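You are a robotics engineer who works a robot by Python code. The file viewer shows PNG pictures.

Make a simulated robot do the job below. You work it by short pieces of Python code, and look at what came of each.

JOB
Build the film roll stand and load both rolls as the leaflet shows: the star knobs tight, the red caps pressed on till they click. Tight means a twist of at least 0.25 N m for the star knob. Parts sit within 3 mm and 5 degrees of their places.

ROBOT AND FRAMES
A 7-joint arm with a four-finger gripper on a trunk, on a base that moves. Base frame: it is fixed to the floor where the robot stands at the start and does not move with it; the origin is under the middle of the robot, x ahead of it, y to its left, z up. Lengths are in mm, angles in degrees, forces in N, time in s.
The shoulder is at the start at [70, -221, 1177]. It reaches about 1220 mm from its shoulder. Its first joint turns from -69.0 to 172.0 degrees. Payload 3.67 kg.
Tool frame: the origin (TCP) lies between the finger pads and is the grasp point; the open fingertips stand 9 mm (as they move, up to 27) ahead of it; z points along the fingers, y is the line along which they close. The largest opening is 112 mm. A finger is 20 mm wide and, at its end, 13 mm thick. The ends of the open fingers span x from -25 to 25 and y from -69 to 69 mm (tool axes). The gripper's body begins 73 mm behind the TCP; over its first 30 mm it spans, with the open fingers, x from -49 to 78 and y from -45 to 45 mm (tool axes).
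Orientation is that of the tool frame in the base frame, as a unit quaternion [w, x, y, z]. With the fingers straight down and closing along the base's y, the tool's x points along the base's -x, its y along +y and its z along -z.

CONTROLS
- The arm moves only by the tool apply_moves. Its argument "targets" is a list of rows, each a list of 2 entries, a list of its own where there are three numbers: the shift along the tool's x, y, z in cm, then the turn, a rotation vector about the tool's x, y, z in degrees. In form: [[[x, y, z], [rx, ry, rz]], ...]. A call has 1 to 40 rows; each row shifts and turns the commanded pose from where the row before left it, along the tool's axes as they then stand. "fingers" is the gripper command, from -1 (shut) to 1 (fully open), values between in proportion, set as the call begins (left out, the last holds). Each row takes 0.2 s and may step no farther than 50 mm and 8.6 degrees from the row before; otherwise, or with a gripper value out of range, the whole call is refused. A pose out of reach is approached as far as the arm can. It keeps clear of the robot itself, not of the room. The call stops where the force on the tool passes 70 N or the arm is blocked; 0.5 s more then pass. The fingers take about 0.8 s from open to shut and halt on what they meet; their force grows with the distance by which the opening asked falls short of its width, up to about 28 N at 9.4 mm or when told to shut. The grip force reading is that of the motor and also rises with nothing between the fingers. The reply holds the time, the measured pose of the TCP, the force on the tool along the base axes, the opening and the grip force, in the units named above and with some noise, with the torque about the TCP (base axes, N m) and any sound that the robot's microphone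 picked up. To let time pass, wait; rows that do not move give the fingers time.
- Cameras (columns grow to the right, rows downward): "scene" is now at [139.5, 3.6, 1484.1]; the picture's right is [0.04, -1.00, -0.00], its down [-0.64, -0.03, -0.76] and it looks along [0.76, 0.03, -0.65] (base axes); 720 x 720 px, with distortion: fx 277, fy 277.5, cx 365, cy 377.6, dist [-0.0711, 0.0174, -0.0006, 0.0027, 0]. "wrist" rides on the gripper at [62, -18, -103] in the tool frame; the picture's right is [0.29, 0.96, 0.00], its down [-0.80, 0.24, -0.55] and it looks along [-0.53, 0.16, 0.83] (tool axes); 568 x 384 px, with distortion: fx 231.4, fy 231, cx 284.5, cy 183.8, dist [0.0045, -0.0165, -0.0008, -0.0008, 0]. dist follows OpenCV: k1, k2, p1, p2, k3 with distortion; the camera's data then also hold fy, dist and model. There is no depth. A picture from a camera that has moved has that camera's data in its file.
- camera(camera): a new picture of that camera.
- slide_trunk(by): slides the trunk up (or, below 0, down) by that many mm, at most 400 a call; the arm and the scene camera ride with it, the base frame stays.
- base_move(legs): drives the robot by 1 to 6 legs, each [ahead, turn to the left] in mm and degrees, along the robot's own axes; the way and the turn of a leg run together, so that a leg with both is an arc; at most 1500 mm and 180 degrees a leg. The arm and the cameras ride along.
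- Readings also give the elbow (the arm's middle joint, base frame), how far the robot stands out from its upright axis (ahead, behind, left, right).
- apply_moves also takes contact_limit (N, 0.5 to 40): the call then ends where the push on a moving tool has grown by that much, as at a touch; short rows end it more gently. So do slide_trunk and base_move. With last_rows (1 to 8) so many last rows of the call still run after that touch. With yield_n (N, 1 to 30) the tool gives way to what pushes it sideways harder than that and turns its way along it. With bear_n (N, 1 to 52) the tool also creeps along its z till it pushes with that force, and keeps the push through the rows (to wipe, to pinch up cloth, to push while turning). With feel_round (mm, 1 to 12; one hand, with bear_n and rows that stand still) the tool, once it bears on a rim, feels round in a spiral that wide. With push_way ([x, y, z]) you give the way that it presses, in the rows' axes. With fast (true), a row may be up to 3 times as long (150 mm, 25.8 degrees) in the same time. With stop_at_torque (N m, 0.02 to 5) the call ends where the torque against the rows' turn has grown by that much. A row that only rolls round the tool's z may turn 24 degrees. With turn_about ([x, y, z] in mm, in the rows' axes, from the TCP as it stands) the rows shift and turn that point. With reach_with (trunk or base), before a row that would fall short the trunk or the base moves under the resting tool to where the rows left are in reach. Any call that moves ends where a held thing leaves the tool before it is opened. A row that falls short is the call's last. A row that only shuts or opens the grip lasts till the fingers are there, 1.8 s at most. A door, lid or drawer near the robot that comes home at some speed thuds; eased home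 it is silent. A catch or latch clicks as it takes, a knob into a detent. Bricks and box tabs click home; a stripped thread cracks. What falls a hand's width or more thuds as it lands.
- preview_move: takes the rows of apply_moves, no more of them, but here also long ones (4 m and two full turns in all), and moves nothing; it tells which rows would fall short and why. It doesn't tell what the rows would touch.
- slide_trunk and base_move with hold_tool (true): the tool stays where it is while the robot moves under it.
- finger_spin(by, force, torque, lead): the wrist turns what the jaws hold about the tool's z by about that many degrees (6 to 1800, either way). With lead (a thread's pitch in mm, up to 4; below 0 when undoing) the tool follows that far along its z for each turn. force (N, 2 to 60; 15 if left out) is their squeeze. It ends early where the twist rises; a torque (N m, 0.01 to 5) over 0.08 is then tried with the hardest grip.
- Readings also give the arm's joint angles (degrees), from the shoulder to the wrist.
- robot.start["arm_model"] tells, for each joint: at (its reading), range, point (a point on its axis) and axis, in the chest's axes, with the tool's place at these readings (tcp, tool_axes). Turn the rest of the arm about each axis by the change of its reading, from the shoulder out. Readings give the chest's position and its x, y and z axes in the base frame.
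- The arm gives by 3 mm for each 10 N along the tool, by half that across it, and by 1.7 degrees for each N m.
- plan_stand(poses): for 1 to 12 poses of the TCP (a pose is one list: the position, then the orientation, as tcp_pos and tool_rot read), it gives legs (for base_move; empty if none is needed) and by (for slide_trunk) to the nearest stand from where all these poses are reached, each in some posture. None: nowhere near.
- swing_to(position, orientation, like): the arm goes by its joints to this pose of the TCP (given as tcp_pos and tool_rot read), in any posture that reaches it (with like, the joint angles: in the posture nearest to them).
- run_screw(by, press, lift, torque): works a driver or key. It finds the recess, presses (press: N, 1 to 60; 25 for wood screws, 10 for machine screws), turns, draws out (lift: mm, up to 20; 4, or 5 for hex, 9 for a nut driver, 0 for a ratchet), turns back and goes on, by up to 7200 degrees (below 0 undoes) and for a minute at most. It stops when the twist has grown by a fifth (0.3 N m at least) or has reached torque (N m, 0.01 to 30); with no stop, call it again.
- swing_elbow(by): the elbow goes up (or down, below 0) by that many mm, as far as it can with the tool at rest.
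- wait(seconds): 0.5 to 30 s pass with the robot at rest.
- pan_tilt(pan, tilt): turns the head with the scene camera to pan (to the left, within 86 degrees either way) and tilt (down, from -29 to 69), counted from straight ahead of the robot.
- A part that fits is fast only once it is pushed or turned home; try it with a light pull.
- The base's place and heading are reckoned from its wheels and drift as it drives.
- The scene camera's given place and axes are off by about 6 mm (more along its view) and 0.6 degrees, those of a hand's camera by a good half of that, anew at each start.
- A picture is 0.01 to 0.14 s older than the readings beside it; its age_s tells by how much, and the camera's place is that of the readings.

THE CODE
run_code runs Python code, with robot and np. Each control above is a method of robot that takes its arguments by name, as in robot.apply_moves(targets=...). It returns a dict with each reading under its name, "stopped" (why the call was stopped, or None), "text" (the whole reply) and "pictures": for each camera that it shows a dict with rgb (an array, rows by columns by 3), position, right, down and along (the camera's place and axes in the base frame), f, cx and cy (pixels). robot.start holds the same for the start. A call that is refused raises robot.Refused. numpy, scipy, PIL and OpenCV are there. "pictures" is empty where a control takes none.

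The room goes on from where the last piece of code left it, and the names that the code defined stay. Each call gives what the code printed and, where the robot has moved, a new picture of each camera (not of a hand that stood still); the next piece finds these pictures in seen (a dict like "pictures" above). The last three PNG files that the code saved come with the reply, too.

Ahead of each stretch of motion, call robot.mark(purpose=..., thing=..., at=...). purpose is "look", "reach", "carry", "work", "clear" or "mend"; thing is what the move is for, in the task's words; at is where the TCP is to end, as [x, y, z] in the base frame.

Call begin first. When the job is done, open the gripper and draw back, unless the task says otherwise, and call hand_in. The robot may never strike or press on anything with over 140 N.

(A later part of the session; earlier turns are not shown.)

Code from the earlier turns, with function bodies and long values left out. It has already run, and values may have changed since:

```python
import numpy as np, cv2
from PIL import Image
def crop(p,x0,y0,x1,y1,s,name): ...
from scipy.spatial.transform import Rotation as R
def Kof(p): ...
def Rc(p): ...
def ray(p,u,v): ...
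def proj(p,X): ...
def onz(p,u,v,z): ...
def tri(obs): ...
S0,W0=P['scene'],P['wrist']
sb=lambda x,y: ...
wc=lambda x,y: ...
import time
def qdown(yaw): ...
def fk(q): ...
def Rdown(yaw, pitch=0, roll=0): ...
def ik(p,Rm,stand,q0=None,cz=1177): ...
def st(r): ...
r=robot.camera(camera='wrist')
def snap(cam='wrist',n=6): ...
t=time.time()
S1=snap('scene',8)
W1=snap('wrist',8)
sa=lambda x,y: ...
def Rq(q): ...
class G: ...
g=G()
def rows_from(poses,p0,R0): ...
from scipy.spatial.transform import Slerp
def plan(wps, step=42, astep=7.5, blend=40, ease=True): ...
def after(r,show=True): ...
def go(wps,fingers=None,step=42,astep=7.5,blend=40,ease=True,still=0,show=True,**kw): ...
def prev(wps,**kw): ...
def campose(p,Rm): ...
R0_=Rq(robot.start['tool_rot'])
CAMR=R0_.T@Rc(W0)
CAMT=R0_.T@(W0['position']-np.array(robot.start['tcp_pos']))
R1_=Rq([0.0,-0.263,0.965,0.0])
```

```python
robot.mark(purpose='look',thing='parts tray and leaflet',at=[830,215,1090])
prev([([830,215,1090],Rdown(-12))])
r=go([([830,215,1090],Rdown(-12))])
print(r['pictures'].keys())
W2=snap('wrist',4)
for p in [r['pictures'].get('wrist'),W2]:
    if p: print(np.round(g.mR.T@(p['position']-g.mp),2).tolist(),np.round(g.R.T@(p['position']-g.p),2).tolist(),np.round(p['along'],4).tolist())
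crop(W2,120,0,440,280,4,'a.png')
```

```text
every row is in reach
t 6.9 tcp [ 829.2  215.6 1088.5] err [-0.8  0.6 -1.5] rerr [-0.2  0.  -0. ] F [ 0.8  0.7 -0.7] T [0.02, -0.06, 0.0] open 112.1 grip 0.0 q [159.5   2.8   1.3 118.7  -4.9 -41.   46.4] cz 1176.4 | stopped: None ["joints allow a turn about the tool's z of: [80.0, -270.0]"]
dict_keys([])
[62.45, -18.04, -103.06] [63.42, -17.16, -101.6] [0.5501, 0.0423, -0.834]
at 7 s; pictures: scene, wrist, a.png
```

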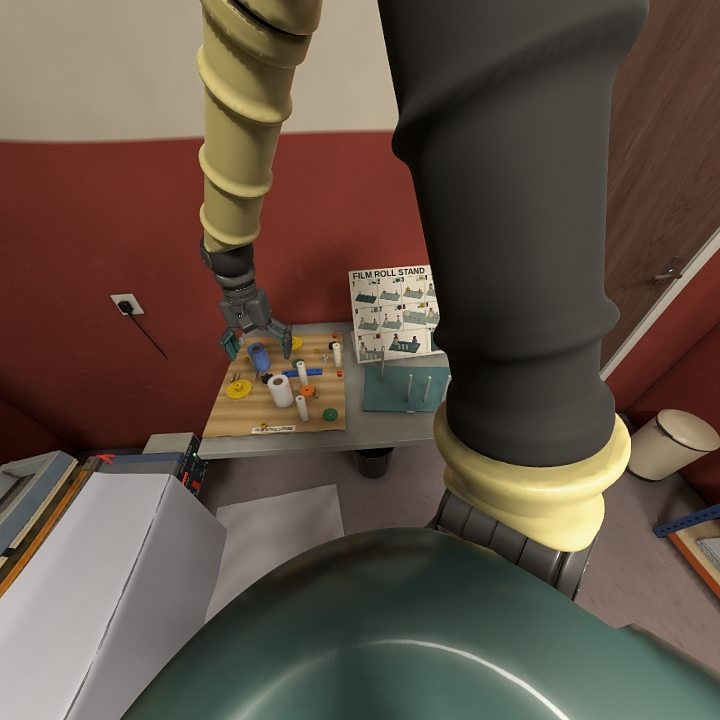

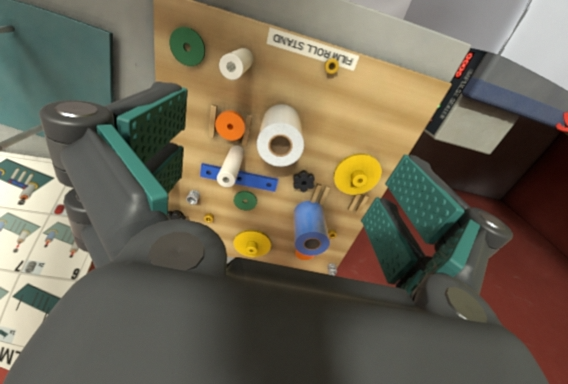

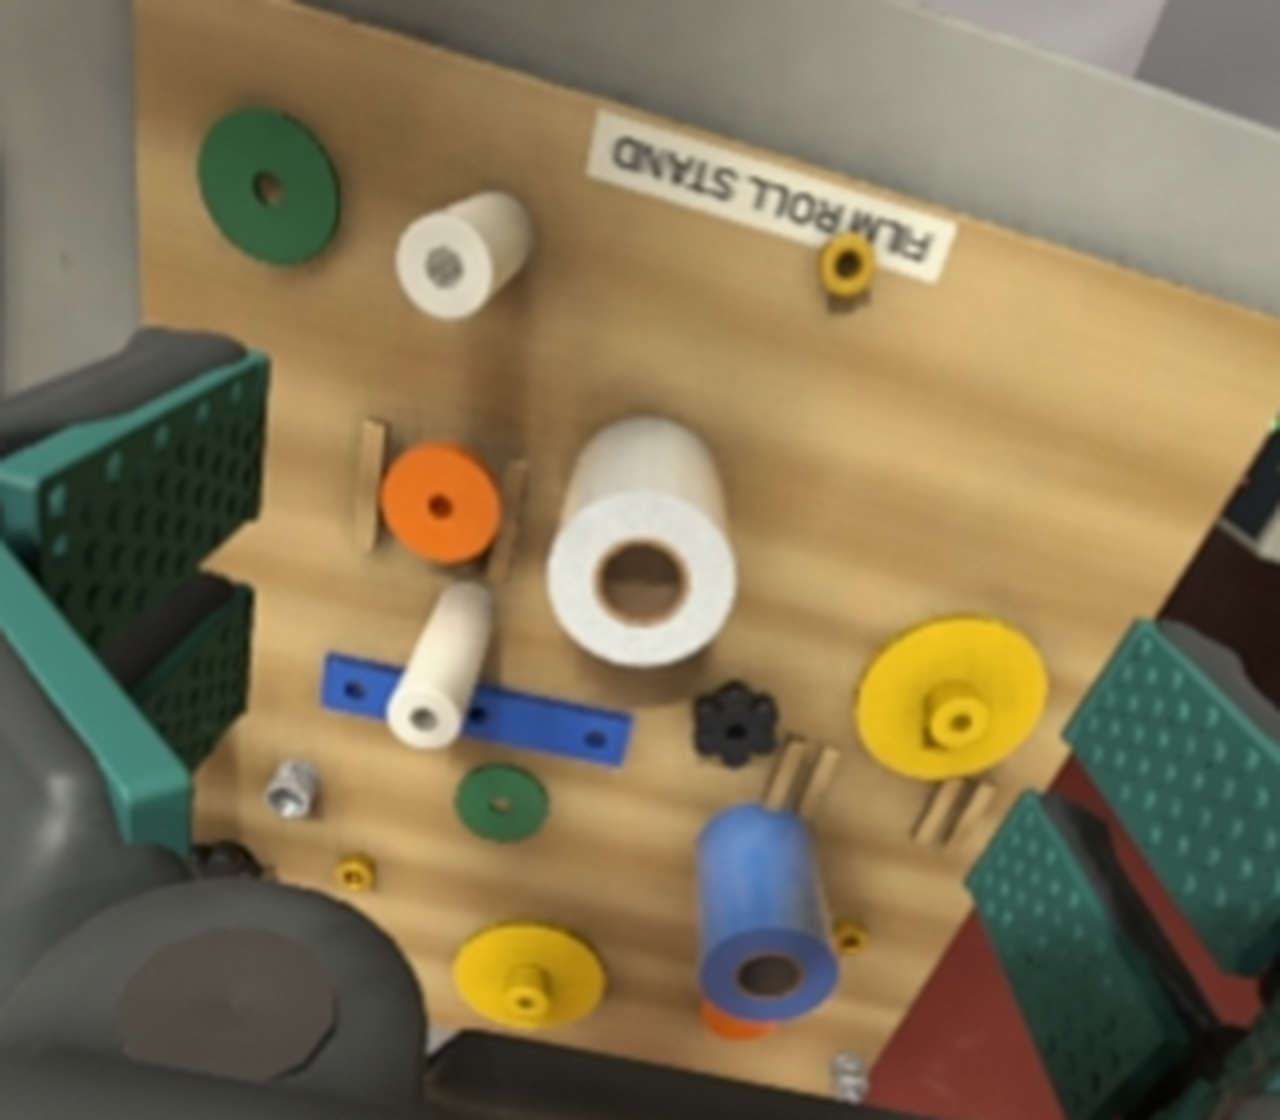

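```python
CAMT=np.array([62.1,-17.7,-103.1]);CAMR=R.from_matrix(np.array([R0_.T@Rc(W0),R1_.T@Rc(W1),g.mR.T@Rc(W2)])).mean().as_matrix()
wd=lambda x,y:(120+x/4-.5,y/4-.5)
wb=lambda x,y:(x/5-.5,y/5-.5)
print('green1',tri([(W0,*wc(403,224)),(W2,*wd(268,187))]))
print('collar',tri([(W0,*wc(888,372)),(W1,*wb(757,261)),(W2,*wd(847,264))]))
print('white top',tri([(W0,*wc(675,645)),(W1,*wb(261,353)),(W2,*wd(642,581))]))
print('orange top',tri([(W0,*wc(470,488)),(W1,*wb(175,135)),(W2,*wd(440,505))]))
print('green2',tri([(W1,*wb(130,519)),(W2,*wd(501,802))]))
print('yellowB',tri([(W1,*wb(40,769)),(W2,*wd(526,1001))]))
BLl=np.array([990,-65,845.]);BRl=np.array([950,-478,845.]);up=np.array([150,-15,245.])
def draw(p,Rm):
    im=W2['rgb'].copy();c=campose(p,Rm)
    for a in np.linspace(0,1,6):
        cv2.polylines(im,[proj(c,[BLl+(BRl-BLl)*a+up*t for t in np.linspace(0,.9,9)]).astype(np.int32)],False,(255,0,0),1)
    for t in [0,.3,.6,.9]:
        cv2.polylines(im,[proj(c,[BLl+(BRl-BLl)*a+up*t for a in np.linspace(0,1,9)]).astype(np.int32)],False,(0,0,255),1)
    return im
ims=[draw([950,-170,1075],Rdown(-20,45)),draw([940,-350,1075],Rdown(-20,45)),draw([930,-250,1130],Rdown(-15,55)),draw([960,-250,1110],Rdown(-10,65))]
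Image.fromarray(np.vstack([np.hstack(ims[:2]),np.hstack(ims[2:])])).save('a.png')
```

```text
green1 (array([792.7,  83.3, 842.9]), [2.1, 2.1])
collar (array([797.7, 271.4, 852.5]), [3.1, 1.7, 3.2])
white top (array([883.7, 211.1, 923.8]), [3.2, 2.0, 3.6])
orange top (array([886.7, 136.8, 863.5]), [2.5, 1.8, 3.1])
green2 (array([1027. ,  158.4,  854.1]), [1.4, 1.4])
yellowB (array([1136.9,  172.8,  874.8]), [1.3, 1.3])
at 7 s; pictures: a.png
```

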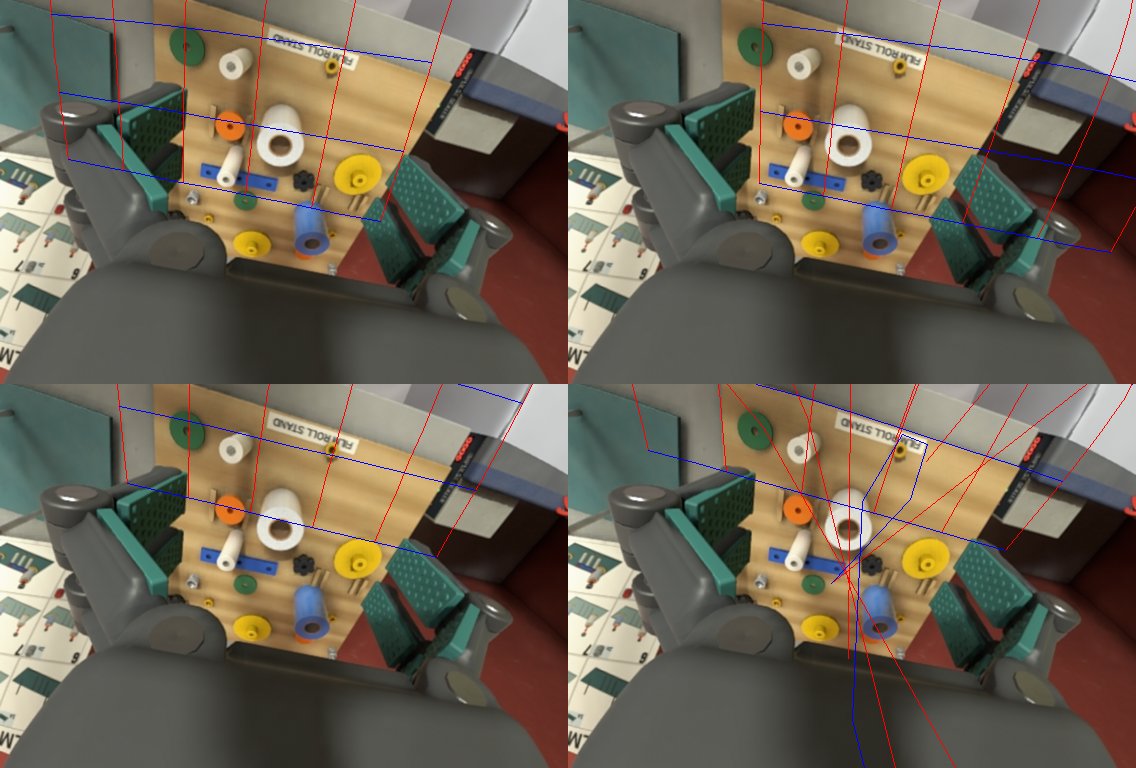

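```python
robot.mark(purpose='look',thing='leaflet',at=[955,-170,1075])
wp=[([880,0,1100],Rdown(-16,13)),([955,-170,1075],Rdown(-20,27))]
prev(wp)
r=go(wp,blend=120)
W3=snap('wrist',6)
def rect(p,O,ex,ey,w,h,s):
    # picture of the plane O+ex*a+ey*b, b up
    a,b=np.meshgrid(np.arange(int(w*s))/s,h-np.arange(int(h*s))/s)
    X=np.array(O)+a[...,None]*np.array(ex)+b[...,None]*np.array(ey)
    Xc=(X-p['position'])@Rc(p);x=Xc[...,0]/Xc[...,2];y=Xc[...,1]/Xc[...,2];k1,k2,p1,p2,k3=p['dist'];r2=x*x+y*y;f=1+k1*r2+k2*r2*r2
    u=p['f']*(x*f+2*p1*x*y+p2*(r2+2*x*x))+p['cx'];v=p['fy']*(y*f+p1*(r2+2*y*y)+2*p2*x*y)+p['cy']
    bad=(Xc[...,2]<=0)|(r2>4);u[bad]=-10
    return cv2.remap(p['rgb'],u.astype(np.float32),v.astype(np.float32),cv2.INTER_LANCZOS4)
lex=(BRl-BLl)/np.linalg.norm(BRl-BLl);ley=up-lex*(up@lex);ley/=np.linalg.norm(ley)
Image.fromarray(rect(W3,BLl-lex*20-ley*20,lex,ley,340,330,4)).save('a.png')
```

```text
every row is in reach
t 10.3 tcp [ 952.4 -166.9 1077. ] err [-2.6  3.1  2. ] rerr [-0.   0.   0.3] F [-0.3  0.3 -0.7] T [0.02, 0.01, 0.0] open 112.1 grip 0.1 q [162.6  11.3 -37.4 125.2 -24.1  -8.5  34.9] cz 1177.2 | stopped: None ["joints allow a turn about the tool's z of: [230.0, -240.0]"]
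at 10 s; pictures: scene, wrist, a.png
```

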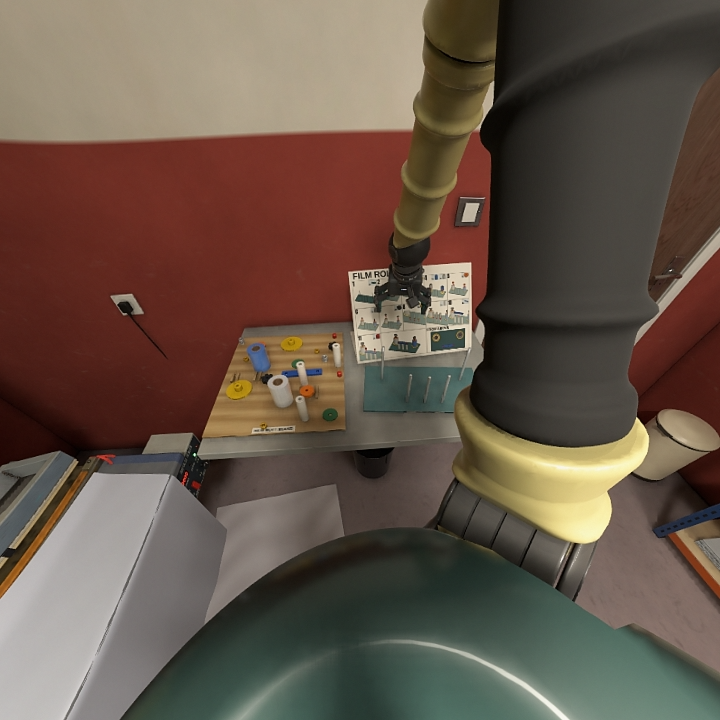

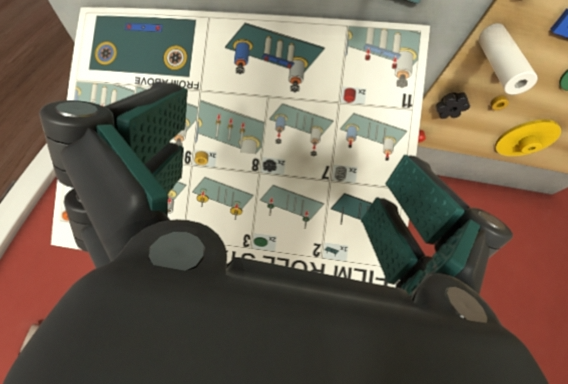

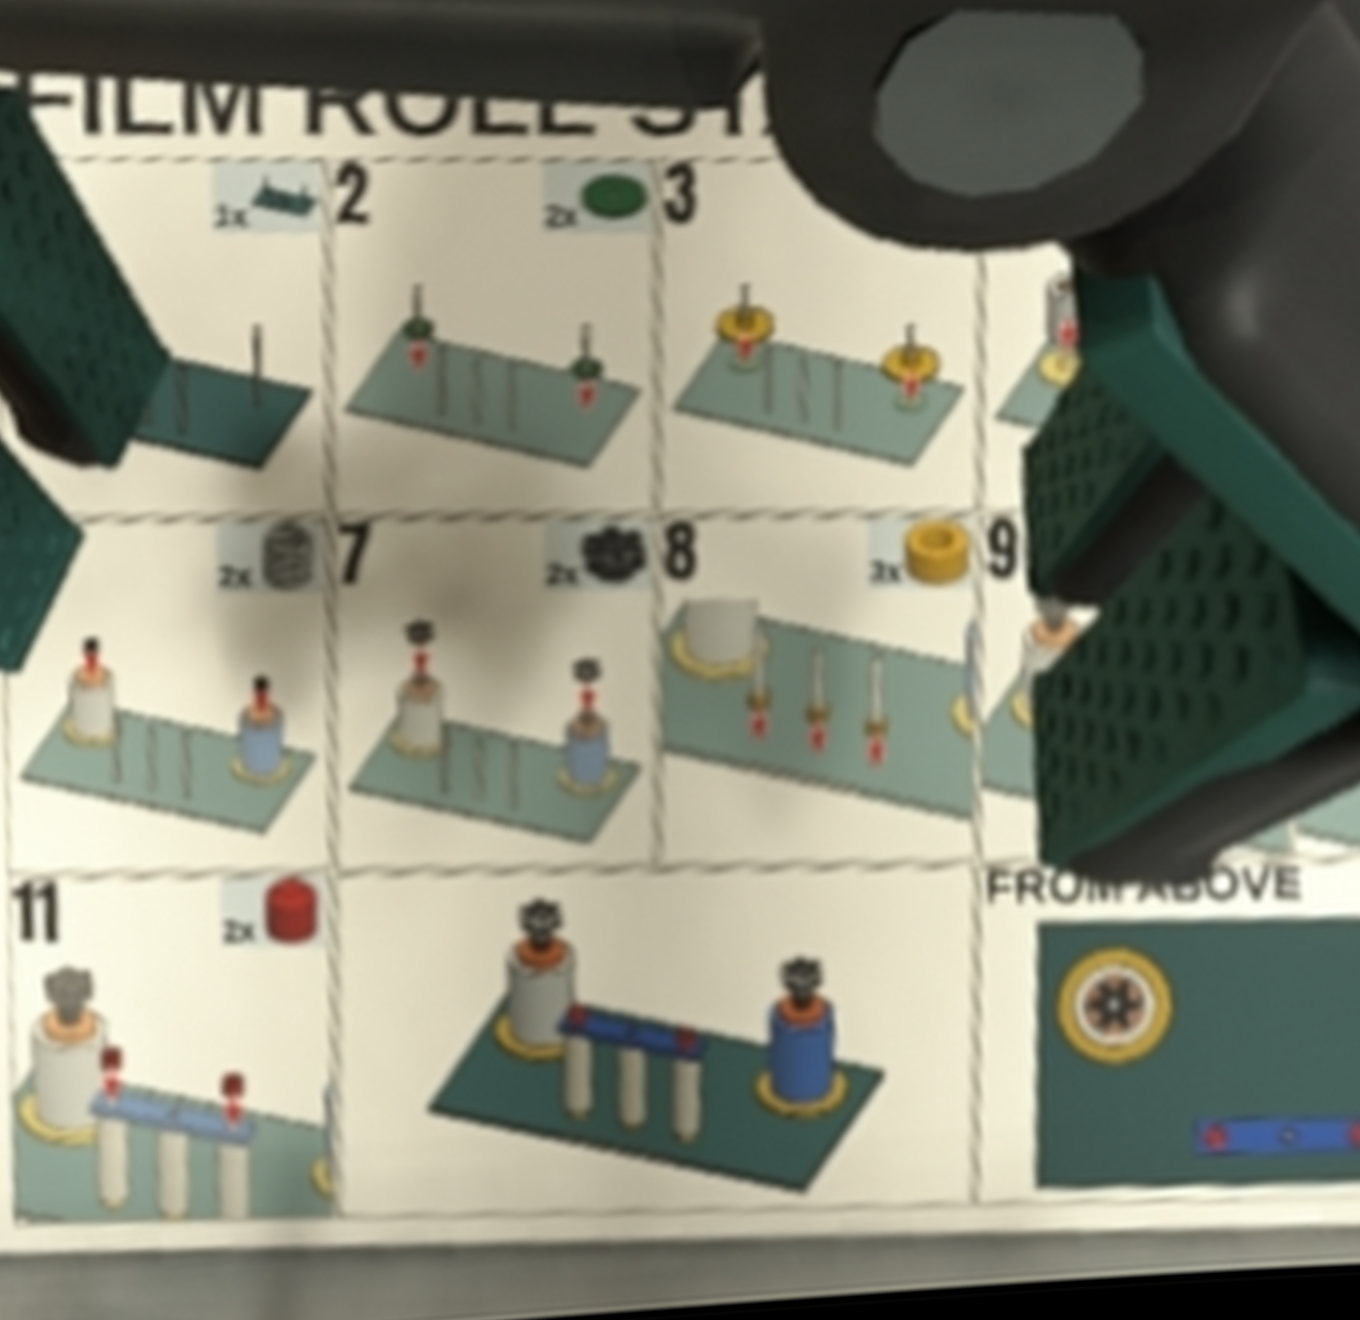

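```python
def toolpose(p):
    Rm=Rc(p)@CAMR.T;return p['position']-Rm@CAMT,Rm
def cmp(p):
    a,b=toolpose(p);print('cam-derived tcp',a,'- cmd',a-g.p,'- meas',a-g.mp,'rot-cmd',np.round(np.degrees(R.from_matrix(b@g.R.T).as_rotvec()),2).tolist(),'rot-meas',np.round(np.degrees(R.from_matrix(b@g.mR.T).as_rotvec()),2).tolist())
cmp(W3)
S3=snap('scene',4)
robot.mark(purpose='look',thing='leaflet',at=[935,-345,1075])
r=go([([935,-345,1075],Rdown(-20,25))])
W4=snap('wrist',6);cmp(W4)
Image.fromarray(rect(W4,BLl+lex*150-ley*20,lex,ley,280,320,4.5)).save('a.png')
```

```text
cam-derived tcp [ 952.9 -168.6 1077.3] - cmd [-2.1  1.4  2.3] - meas [ 0.5 -1.7  0.3] rot-cmd [-0.02, -0.04, 0.35] rot-meas [-0.01, -0.05, 0.01]
t 12.0 tcp [ 933.2 -342.7 1076.3] err [-1.8  2.3  1.3] rerr [ 0.4 -0.   0.2] F [ 1.4  0.5 -0.1] T [-0.01, -0.04, -0.03] open 112.1 grip 0.0 q [170.2  22.  -53.2 119.5  -8.2 -12.3   0.9] cz 1177.0 | stopped: None ["joints allow a turn about the tool's z of: [240.0, -170.0]"]
cam-derived tcp [ 934.9 -344.1 1075.6] - cmd [-0.1  0.9  0.6] - meas [ 1.7 -1.4 -0.7] rot-cmd [0.3, -0.01, 0.16] rot-meas [-0.08, 0.03, -0.0]
at 12 s; pictures: scene, wrist, a.png
```

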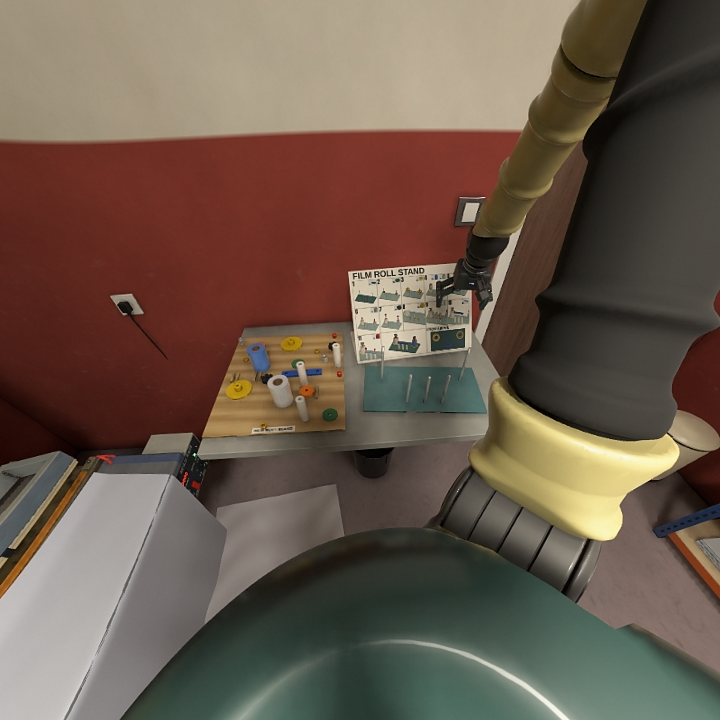

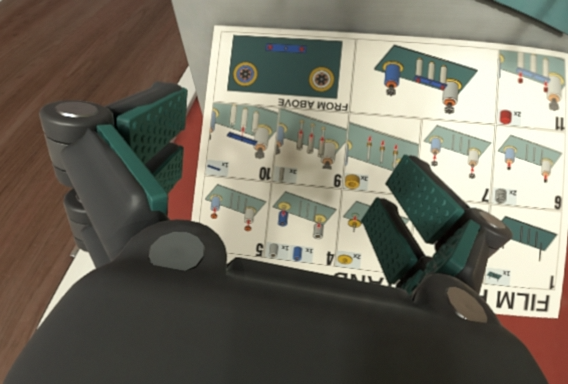

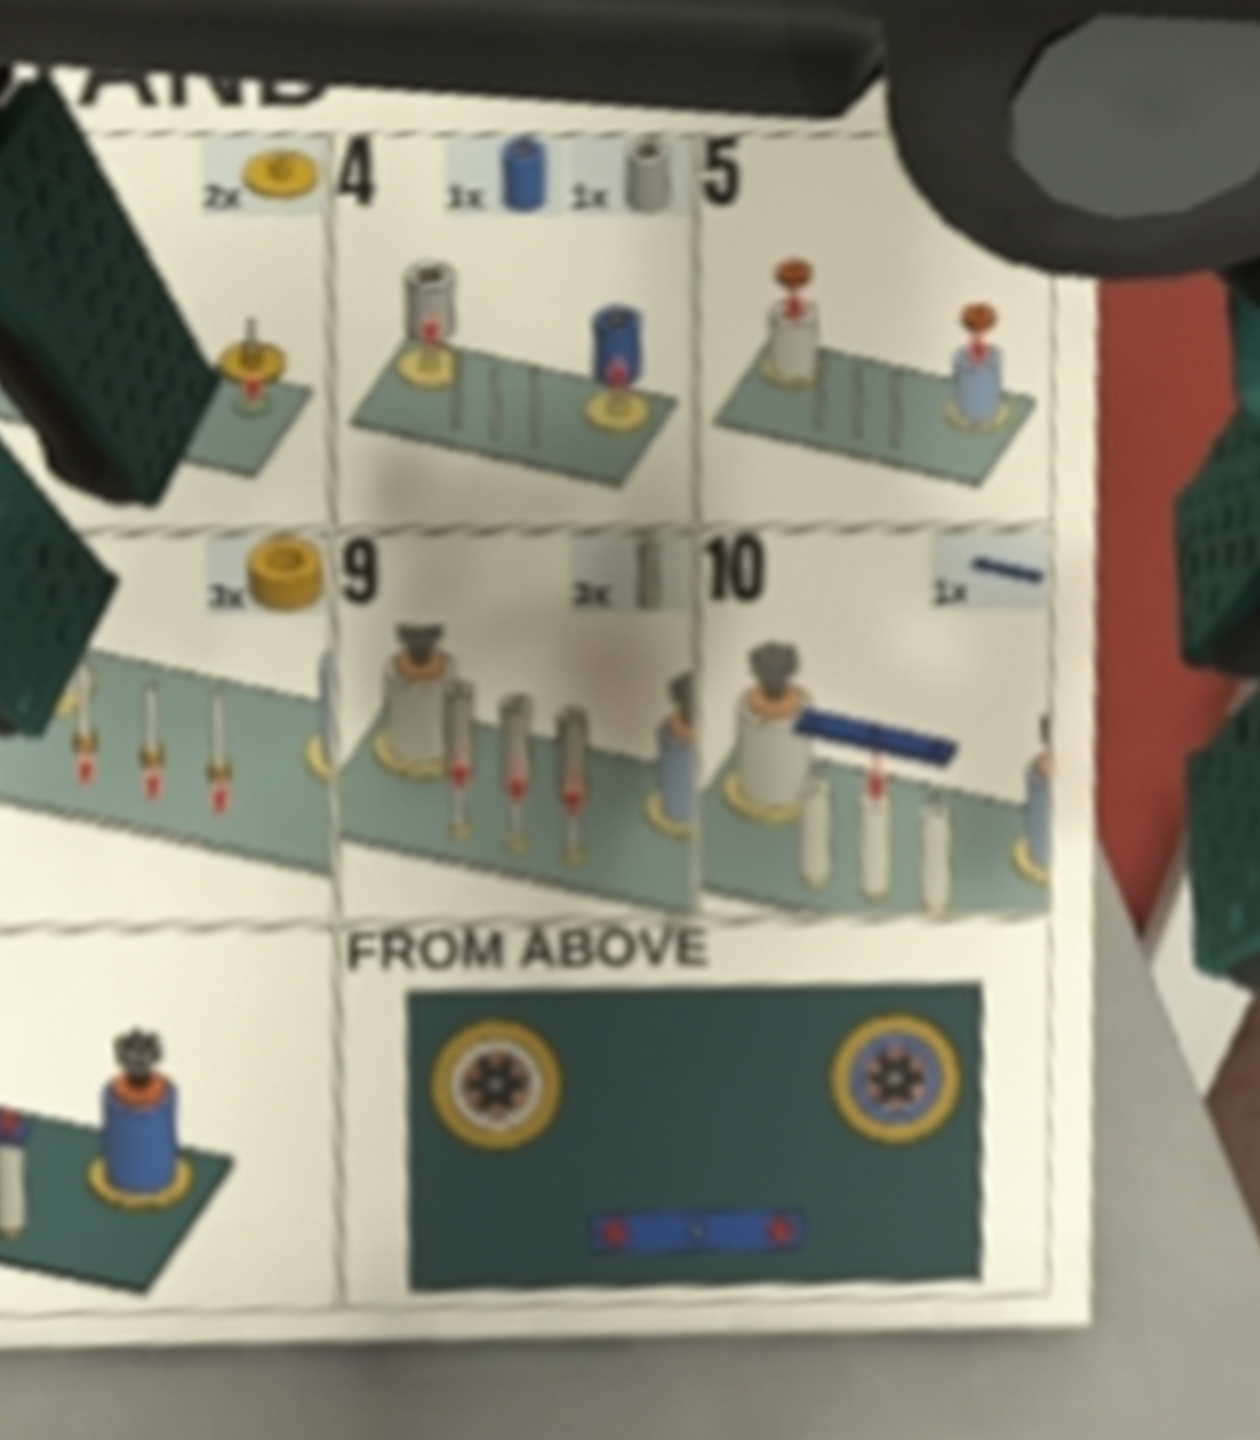

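```python
S4=snap('scene',6)
crop(S4,355,335,495,425,8,'b.png')
sc=lambda x,y:(375+x/8-.5,335+y/8-.5)
base={n:onz(S0,*sc(x,y),848) for n,x,y in [('SL',270,350),('P1',400,535),('P2',528,566),('P3',663,590),('SR',853,474)]}
tops={}
for n,x,y in [('SL',298,112),('P1',437,326),('P2',574,369),('P3',723,385),('SR',943,226)]:
    zs=np.arange(900,1050);d=[np.linalg.norm(onz(S0,*sc(x,y),z)[:2]-base[n][:2]) for z in zs];z=zs[np.argmin(d)];tops[n]=np.r_[base[n][:2],z];print(n,base[n],z)
def draw2(p,Rm):
    im=W2['rgb'].copy();c=campose(p,Rm)
    for n in base:
        a=proj(c,[base[n]+[3,8,0],tops[n]+[3,8,0]]).astype(int);cv2.line(im,tuple(a[0]),tuple(a[1]),(255,0,0),2);cv2.circle(im,tuple(a[1]),4,(0,0,255),-1)
    return im
ims=[draw2([790,-320,1055],Rdown(-20)),draw2([800,-140,1055],Rdown(-15)),draw2([780,-250,1055],Rdown(-15)),draw2([800,-60,1055],Rdown(-15))]
Image.fromarray(np.vstack([np.hstack(ims[:2]),np.hstack(ims[2:])])).save('a.png')
```

```text
SL [ 895.  -117.4  848. ] 975
P1 [ 781.2 -161.3  848. ] 957
P2 [ 765.7 -210.6  848. ] 951
P3 [ 754.5 -262.2  848. ] 955
SR [ 824.7 -356.9  848. ] 978
at 12 s; pictures: b.png, a.png
```

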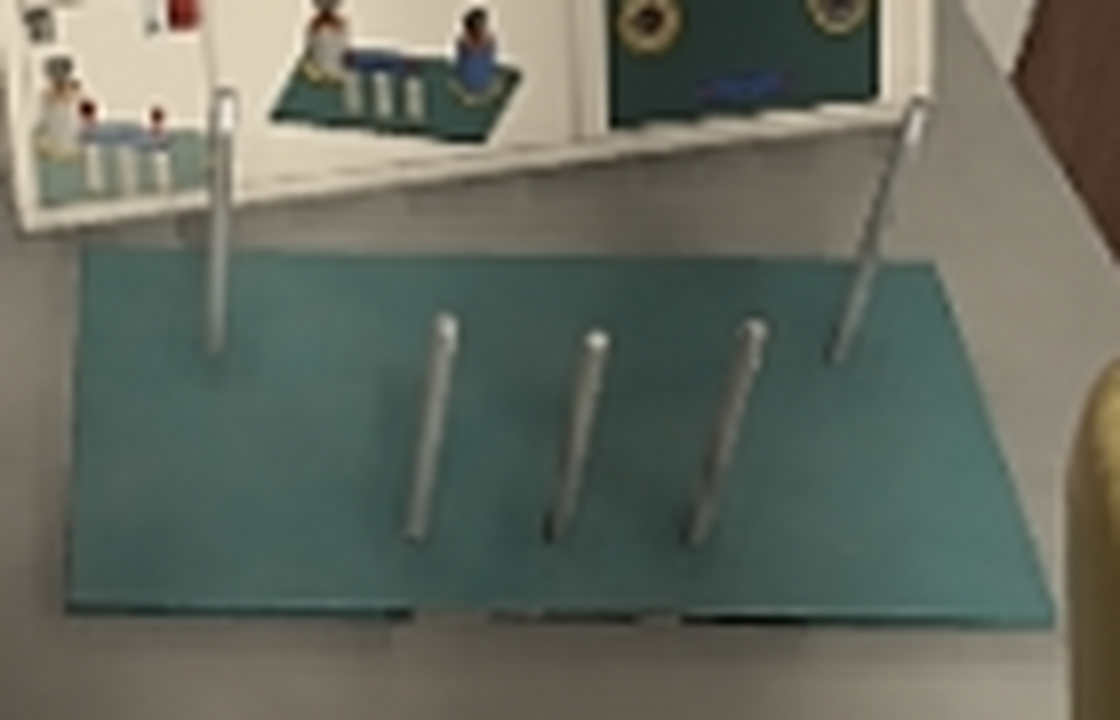

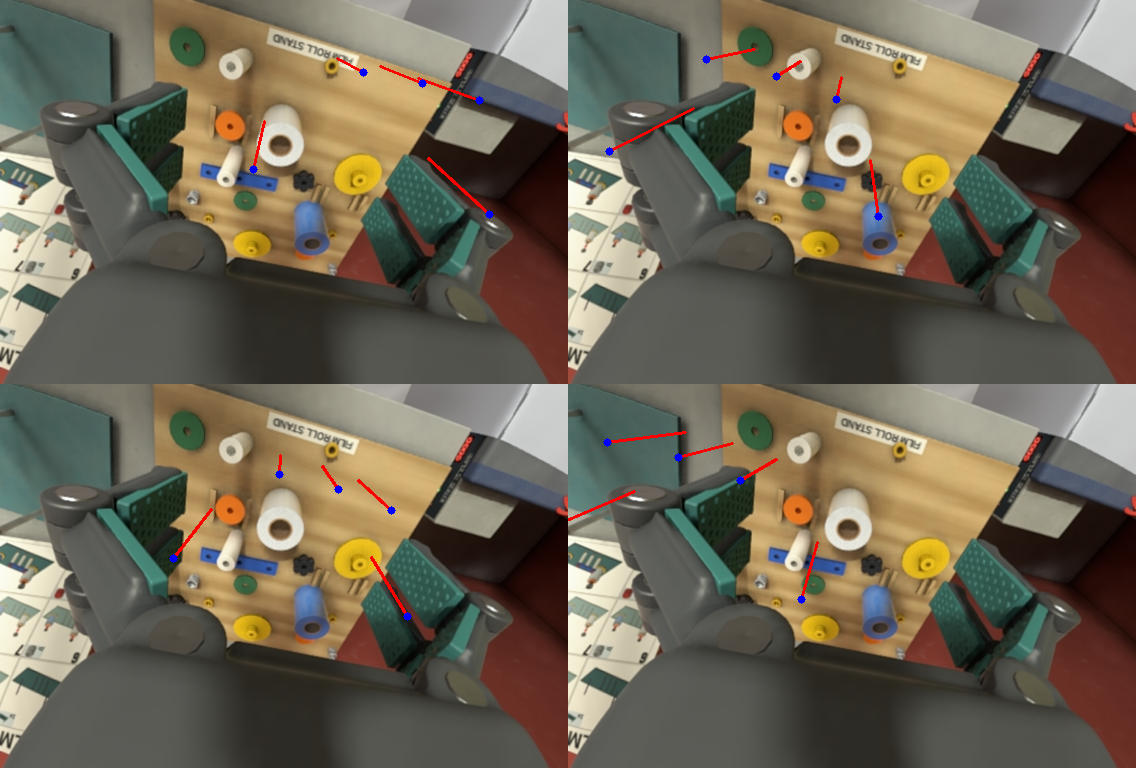

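```python
robot.mark(purpose='look',thing='posts of the base plate',at=[835,-315,1055])
r=go([([835,-315,1055],Rdown(-18))])
W5=snap('wrist',6);cmp(W5)
for c in [[850,-170,1055],[835,-140,1055],[835,-100,1055]]:
    print(c,{n:proj(campose(c,Rdown(-15)),tops[n]+[3,8,0])[0] for n in tops})
crop(W5,180,0,568,260,3.5,'a.png')
```

```text
t 13.5 tcp [ 835.1 -313.8 1055.9] err [0.1 1.2 0.9] rerr [ 0.3 -0.2 -0.3] F [-0.2 -0.2  0.2] T [-0.01, 0.0, 0.04] open 112.1 grip 0.1 q [163.5  16.6 -57.4 120.9   9.2 -36.8 -17.5] cz 1175.5 | stopped: None ["joints allow a turn about the tool's z of: [240.0, -160.0]"]
cam-derived tcp [ 834.9 -313.6 1056.2] - cmd [-0.1  1.4  1.2] - meas [-0.2  0.2  0.3] rot-cmd [0.24, -0.14, -0.1] rot-meas [-0.08, 0.03, 0.2]
[850, -170, 1055] {'SL': array([347.1, 177.3]), 'P1': array([309. ,  29.1]), 'P2': array([240.4,   0.6]), 'P3': array([161. , -22.5]), 'SR': array([45.9, 92.1])}
[835, -140, 1055] {'SL': array([313.4, 189.6]), 'P1': array([267.7,  51.4]), 'P2': array([201.2,  24.7]), 'P3': array([123.6,   4.3]), 'SR': array([ 19.9, 111.6])}
[835, -100, 1055] {'SL': array([272. , 188.6]), 'P1': array([214.5,  49.7]), 'P2': array([147.1,  23.4]), 'P3': array([69.4,  5.2]), 'SR': array([-21.4, 112.4])}
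at 13 s; pictures: scene, wrist, a.png
```

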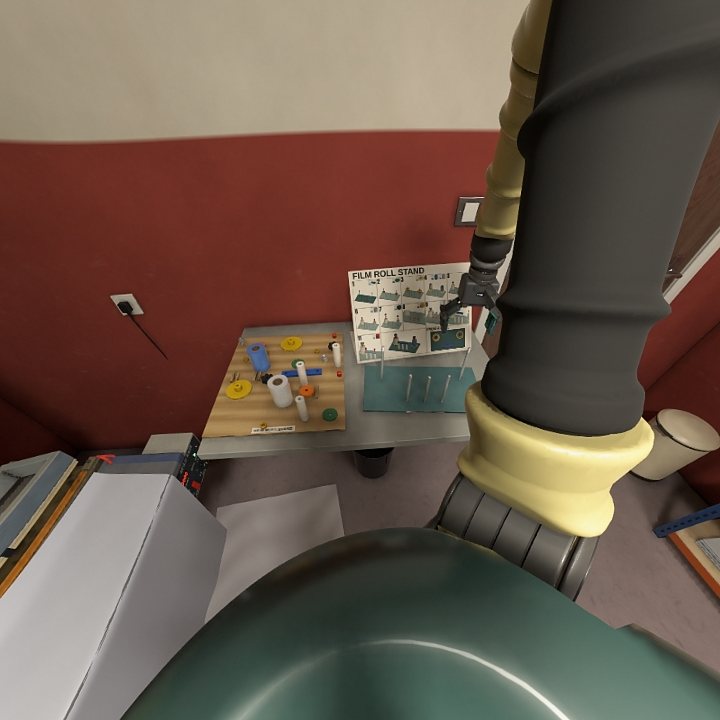

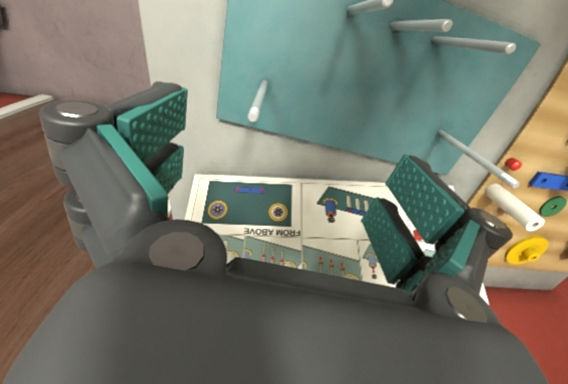

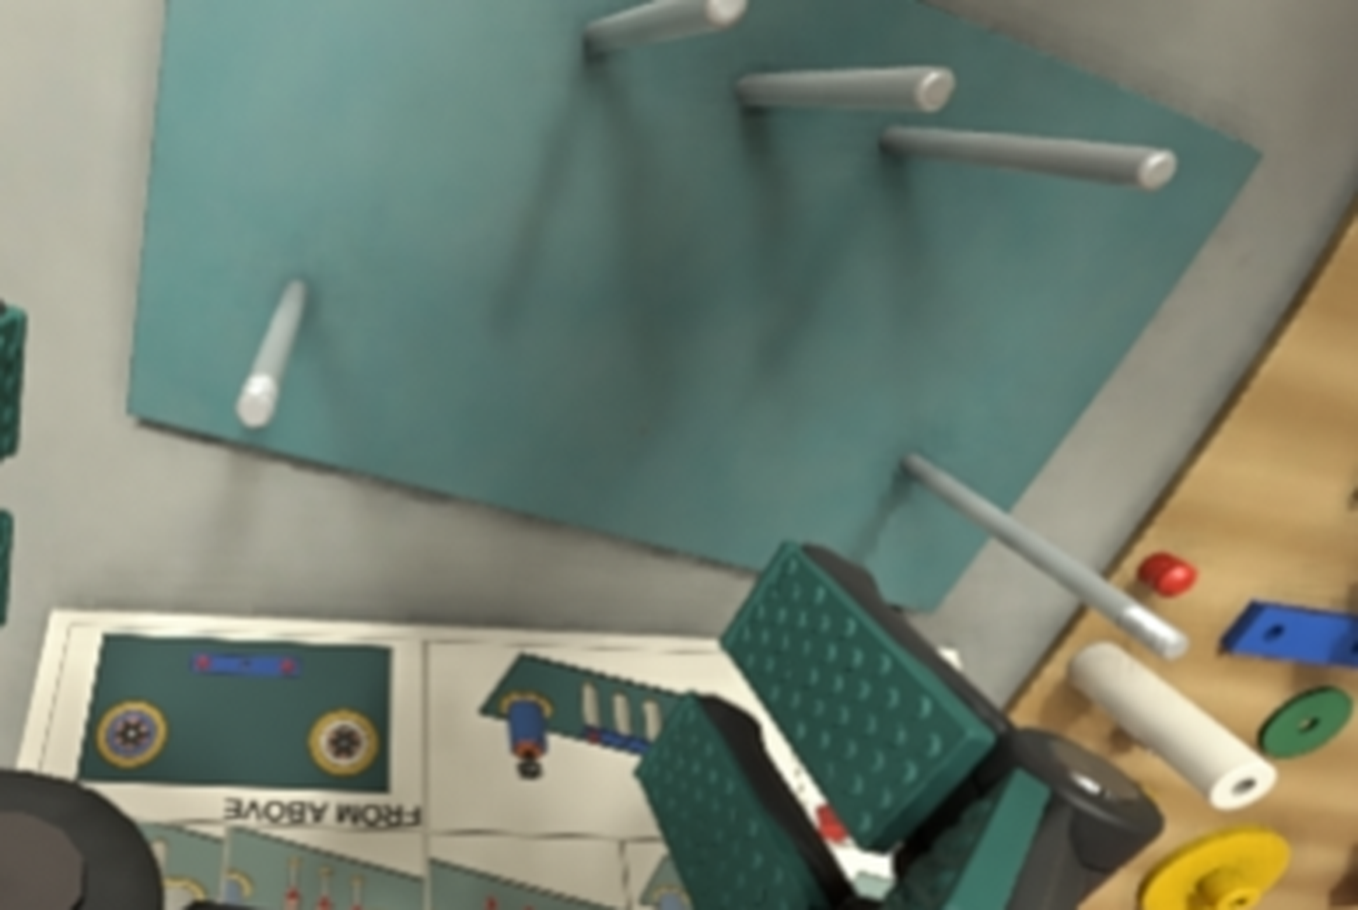

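```python
robot.mark(purpose='look',thing='posts of the base plate',at=[830,-120,1050])
r=go([([830,-120,1050],Rdown(-18))])
W6=snap('wrist',6);cmp(W6)
crop(W6,0,0,380,240,3.5,'a.png')
```

```text
t 15.2 tcp [ 828.6 -119.4 1051.4] err [-1.4  0.6  1.4] rerr [ 0.2 -0.  -0.3] F [ 0.   0.  -0.8] T [0.01, -0.01, 0.01] open 112.1 grip 0.1 q [158.7   2.8 -41.  129.3  21.3 -34.5  -8.7] cz 1176.0 | stopped: None ["joints allow a turn about the tool's z of: [140.0, -190.0]"]
cam-derived tcp [ 829.5 -120.  1052. ] - cmd [-0.5  0.   2. ] - meas [ 0.9 -0.6  0.6] rot-cmd [0.11, -0.18, -0.18] rot-meas [-0.12, -0.14, 0.12]
at 15 s; pictures: scene, wrist, a.png
```

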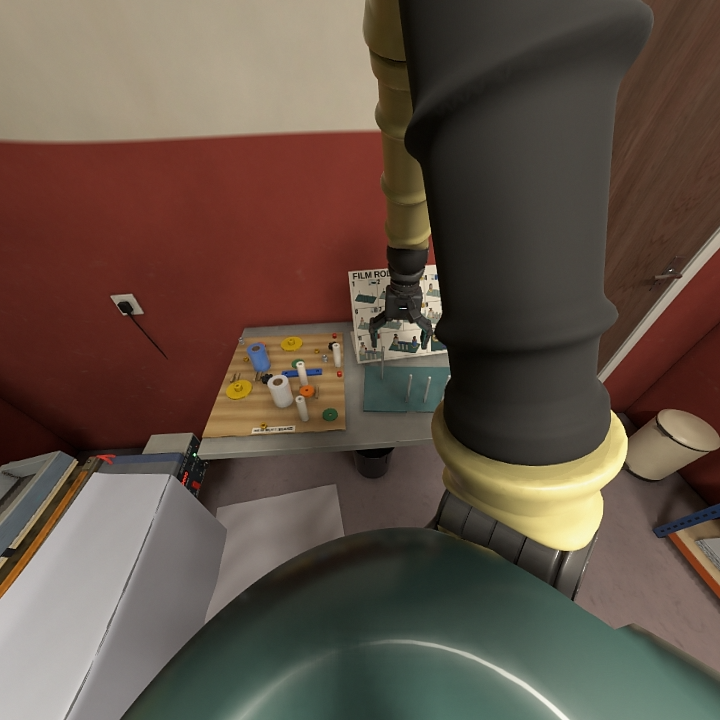

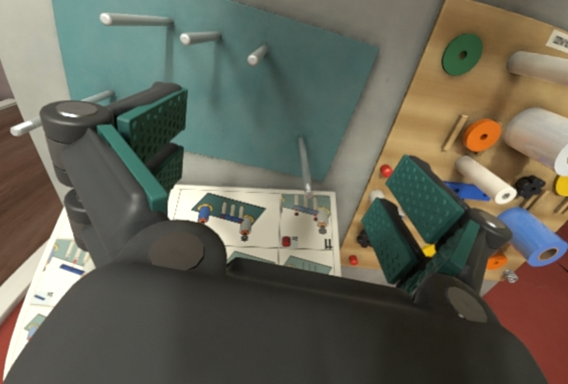

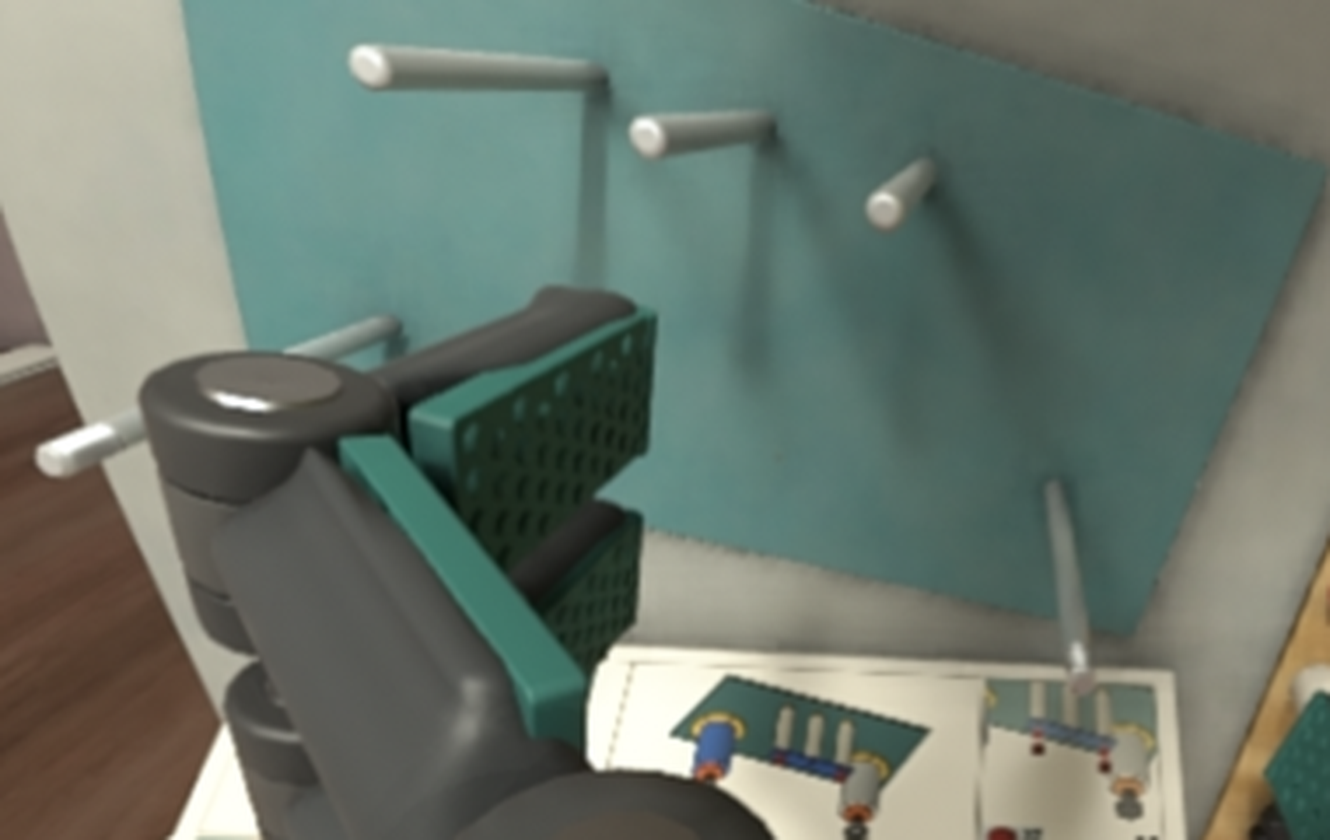

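```python
from scipy.ndimage import map_coordinates, gaussian_filter
w5=lambda x,y:(180+x/3.5-.5,y/3.5-.5)
w6=lambda x,y:(x/3.5-.5,y/3.5-.5)
V={'W1':W1,'W2':W2,'W3':W3,'W4':W4,'W5':W5,'W6':W6}
OBS={}
def add(v,f,d):
    for n,xy in d.items(): OBS[(v,n)]=np.array(f(*xy),float)
add('W1',wb,dict(collar1=(757,261),white=(261,353),cone1=(175,135),green2=(130,519),flangeB=(40,769),barM=(136,397)))
add('W2',wd,dict(green1=(268,187),roller1=(444,266),collar1=(847,264),cone1=(440,505),white=(642,581),roller2=(424,717),green2=(501,802),flangeA=(959,722),flangeB=(526,1001),blue=(770,975),collar2=(353,875),barR=(354,690),barM=(477,714),barL=(596,739),knob1=(735,731)))
add('W5',w5,dict(P3=(723,9),P2=(934,89),P1=(1157,170),SR=(254,409),SL=(1176,645),roller3=(1243,785),green2=(1307,722),barR=(1274,632),plFL=(1262,154),plBL=(935,610),plBR=(128,413),lfBR=(53,609)))
add('W6',w6,dict(P3=(368,66),P2=(647,137),P1=(883,210),SR=(51,461),SL=(1081,683),plFL=(1327,165),plBL=(1132,635),lfBL=(1172,672)))
crop(W6,380,0,568,290,4.5,'a.png');crop(W3,400,0,568,180,6,'b.png')
for n in ['P1','P2','P3','SL','SR','plFL','plBL','green2','barR']: print(n,tri([(V[v],*xy) for (v,m),xy in OBS.items() if m==n]))
```

```text
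P1 (array([ 783.2, -141.7,  962.6]), [0.5, 0.5])
P2 (array([ 768.9, -191. ,  953.9]), [0.4, 0.4])
P3 (array([ 754.9, -241. ,  960.2]), [0.8, 0.8])
SL (array([893. , -98.6, 983.1]), [0.6, 0.6])
SR (array([ 825.4, -337.5,  979.8]), [0.5, 0.5])
plFL (array([784.3, -11.8, 854.3]), [0.8, 0.8])
plBL (array([963.1, -62.3, 852.6]), [0.0, 0.0])
green2 (array([1031.6,  157.1,  851.6]), [3.0, 1.5, 3.5])
barR (array([974.1,  98.3, 857.3]), [1.9, 1.9])
at 15 s; pictures: a.png, b.png
```

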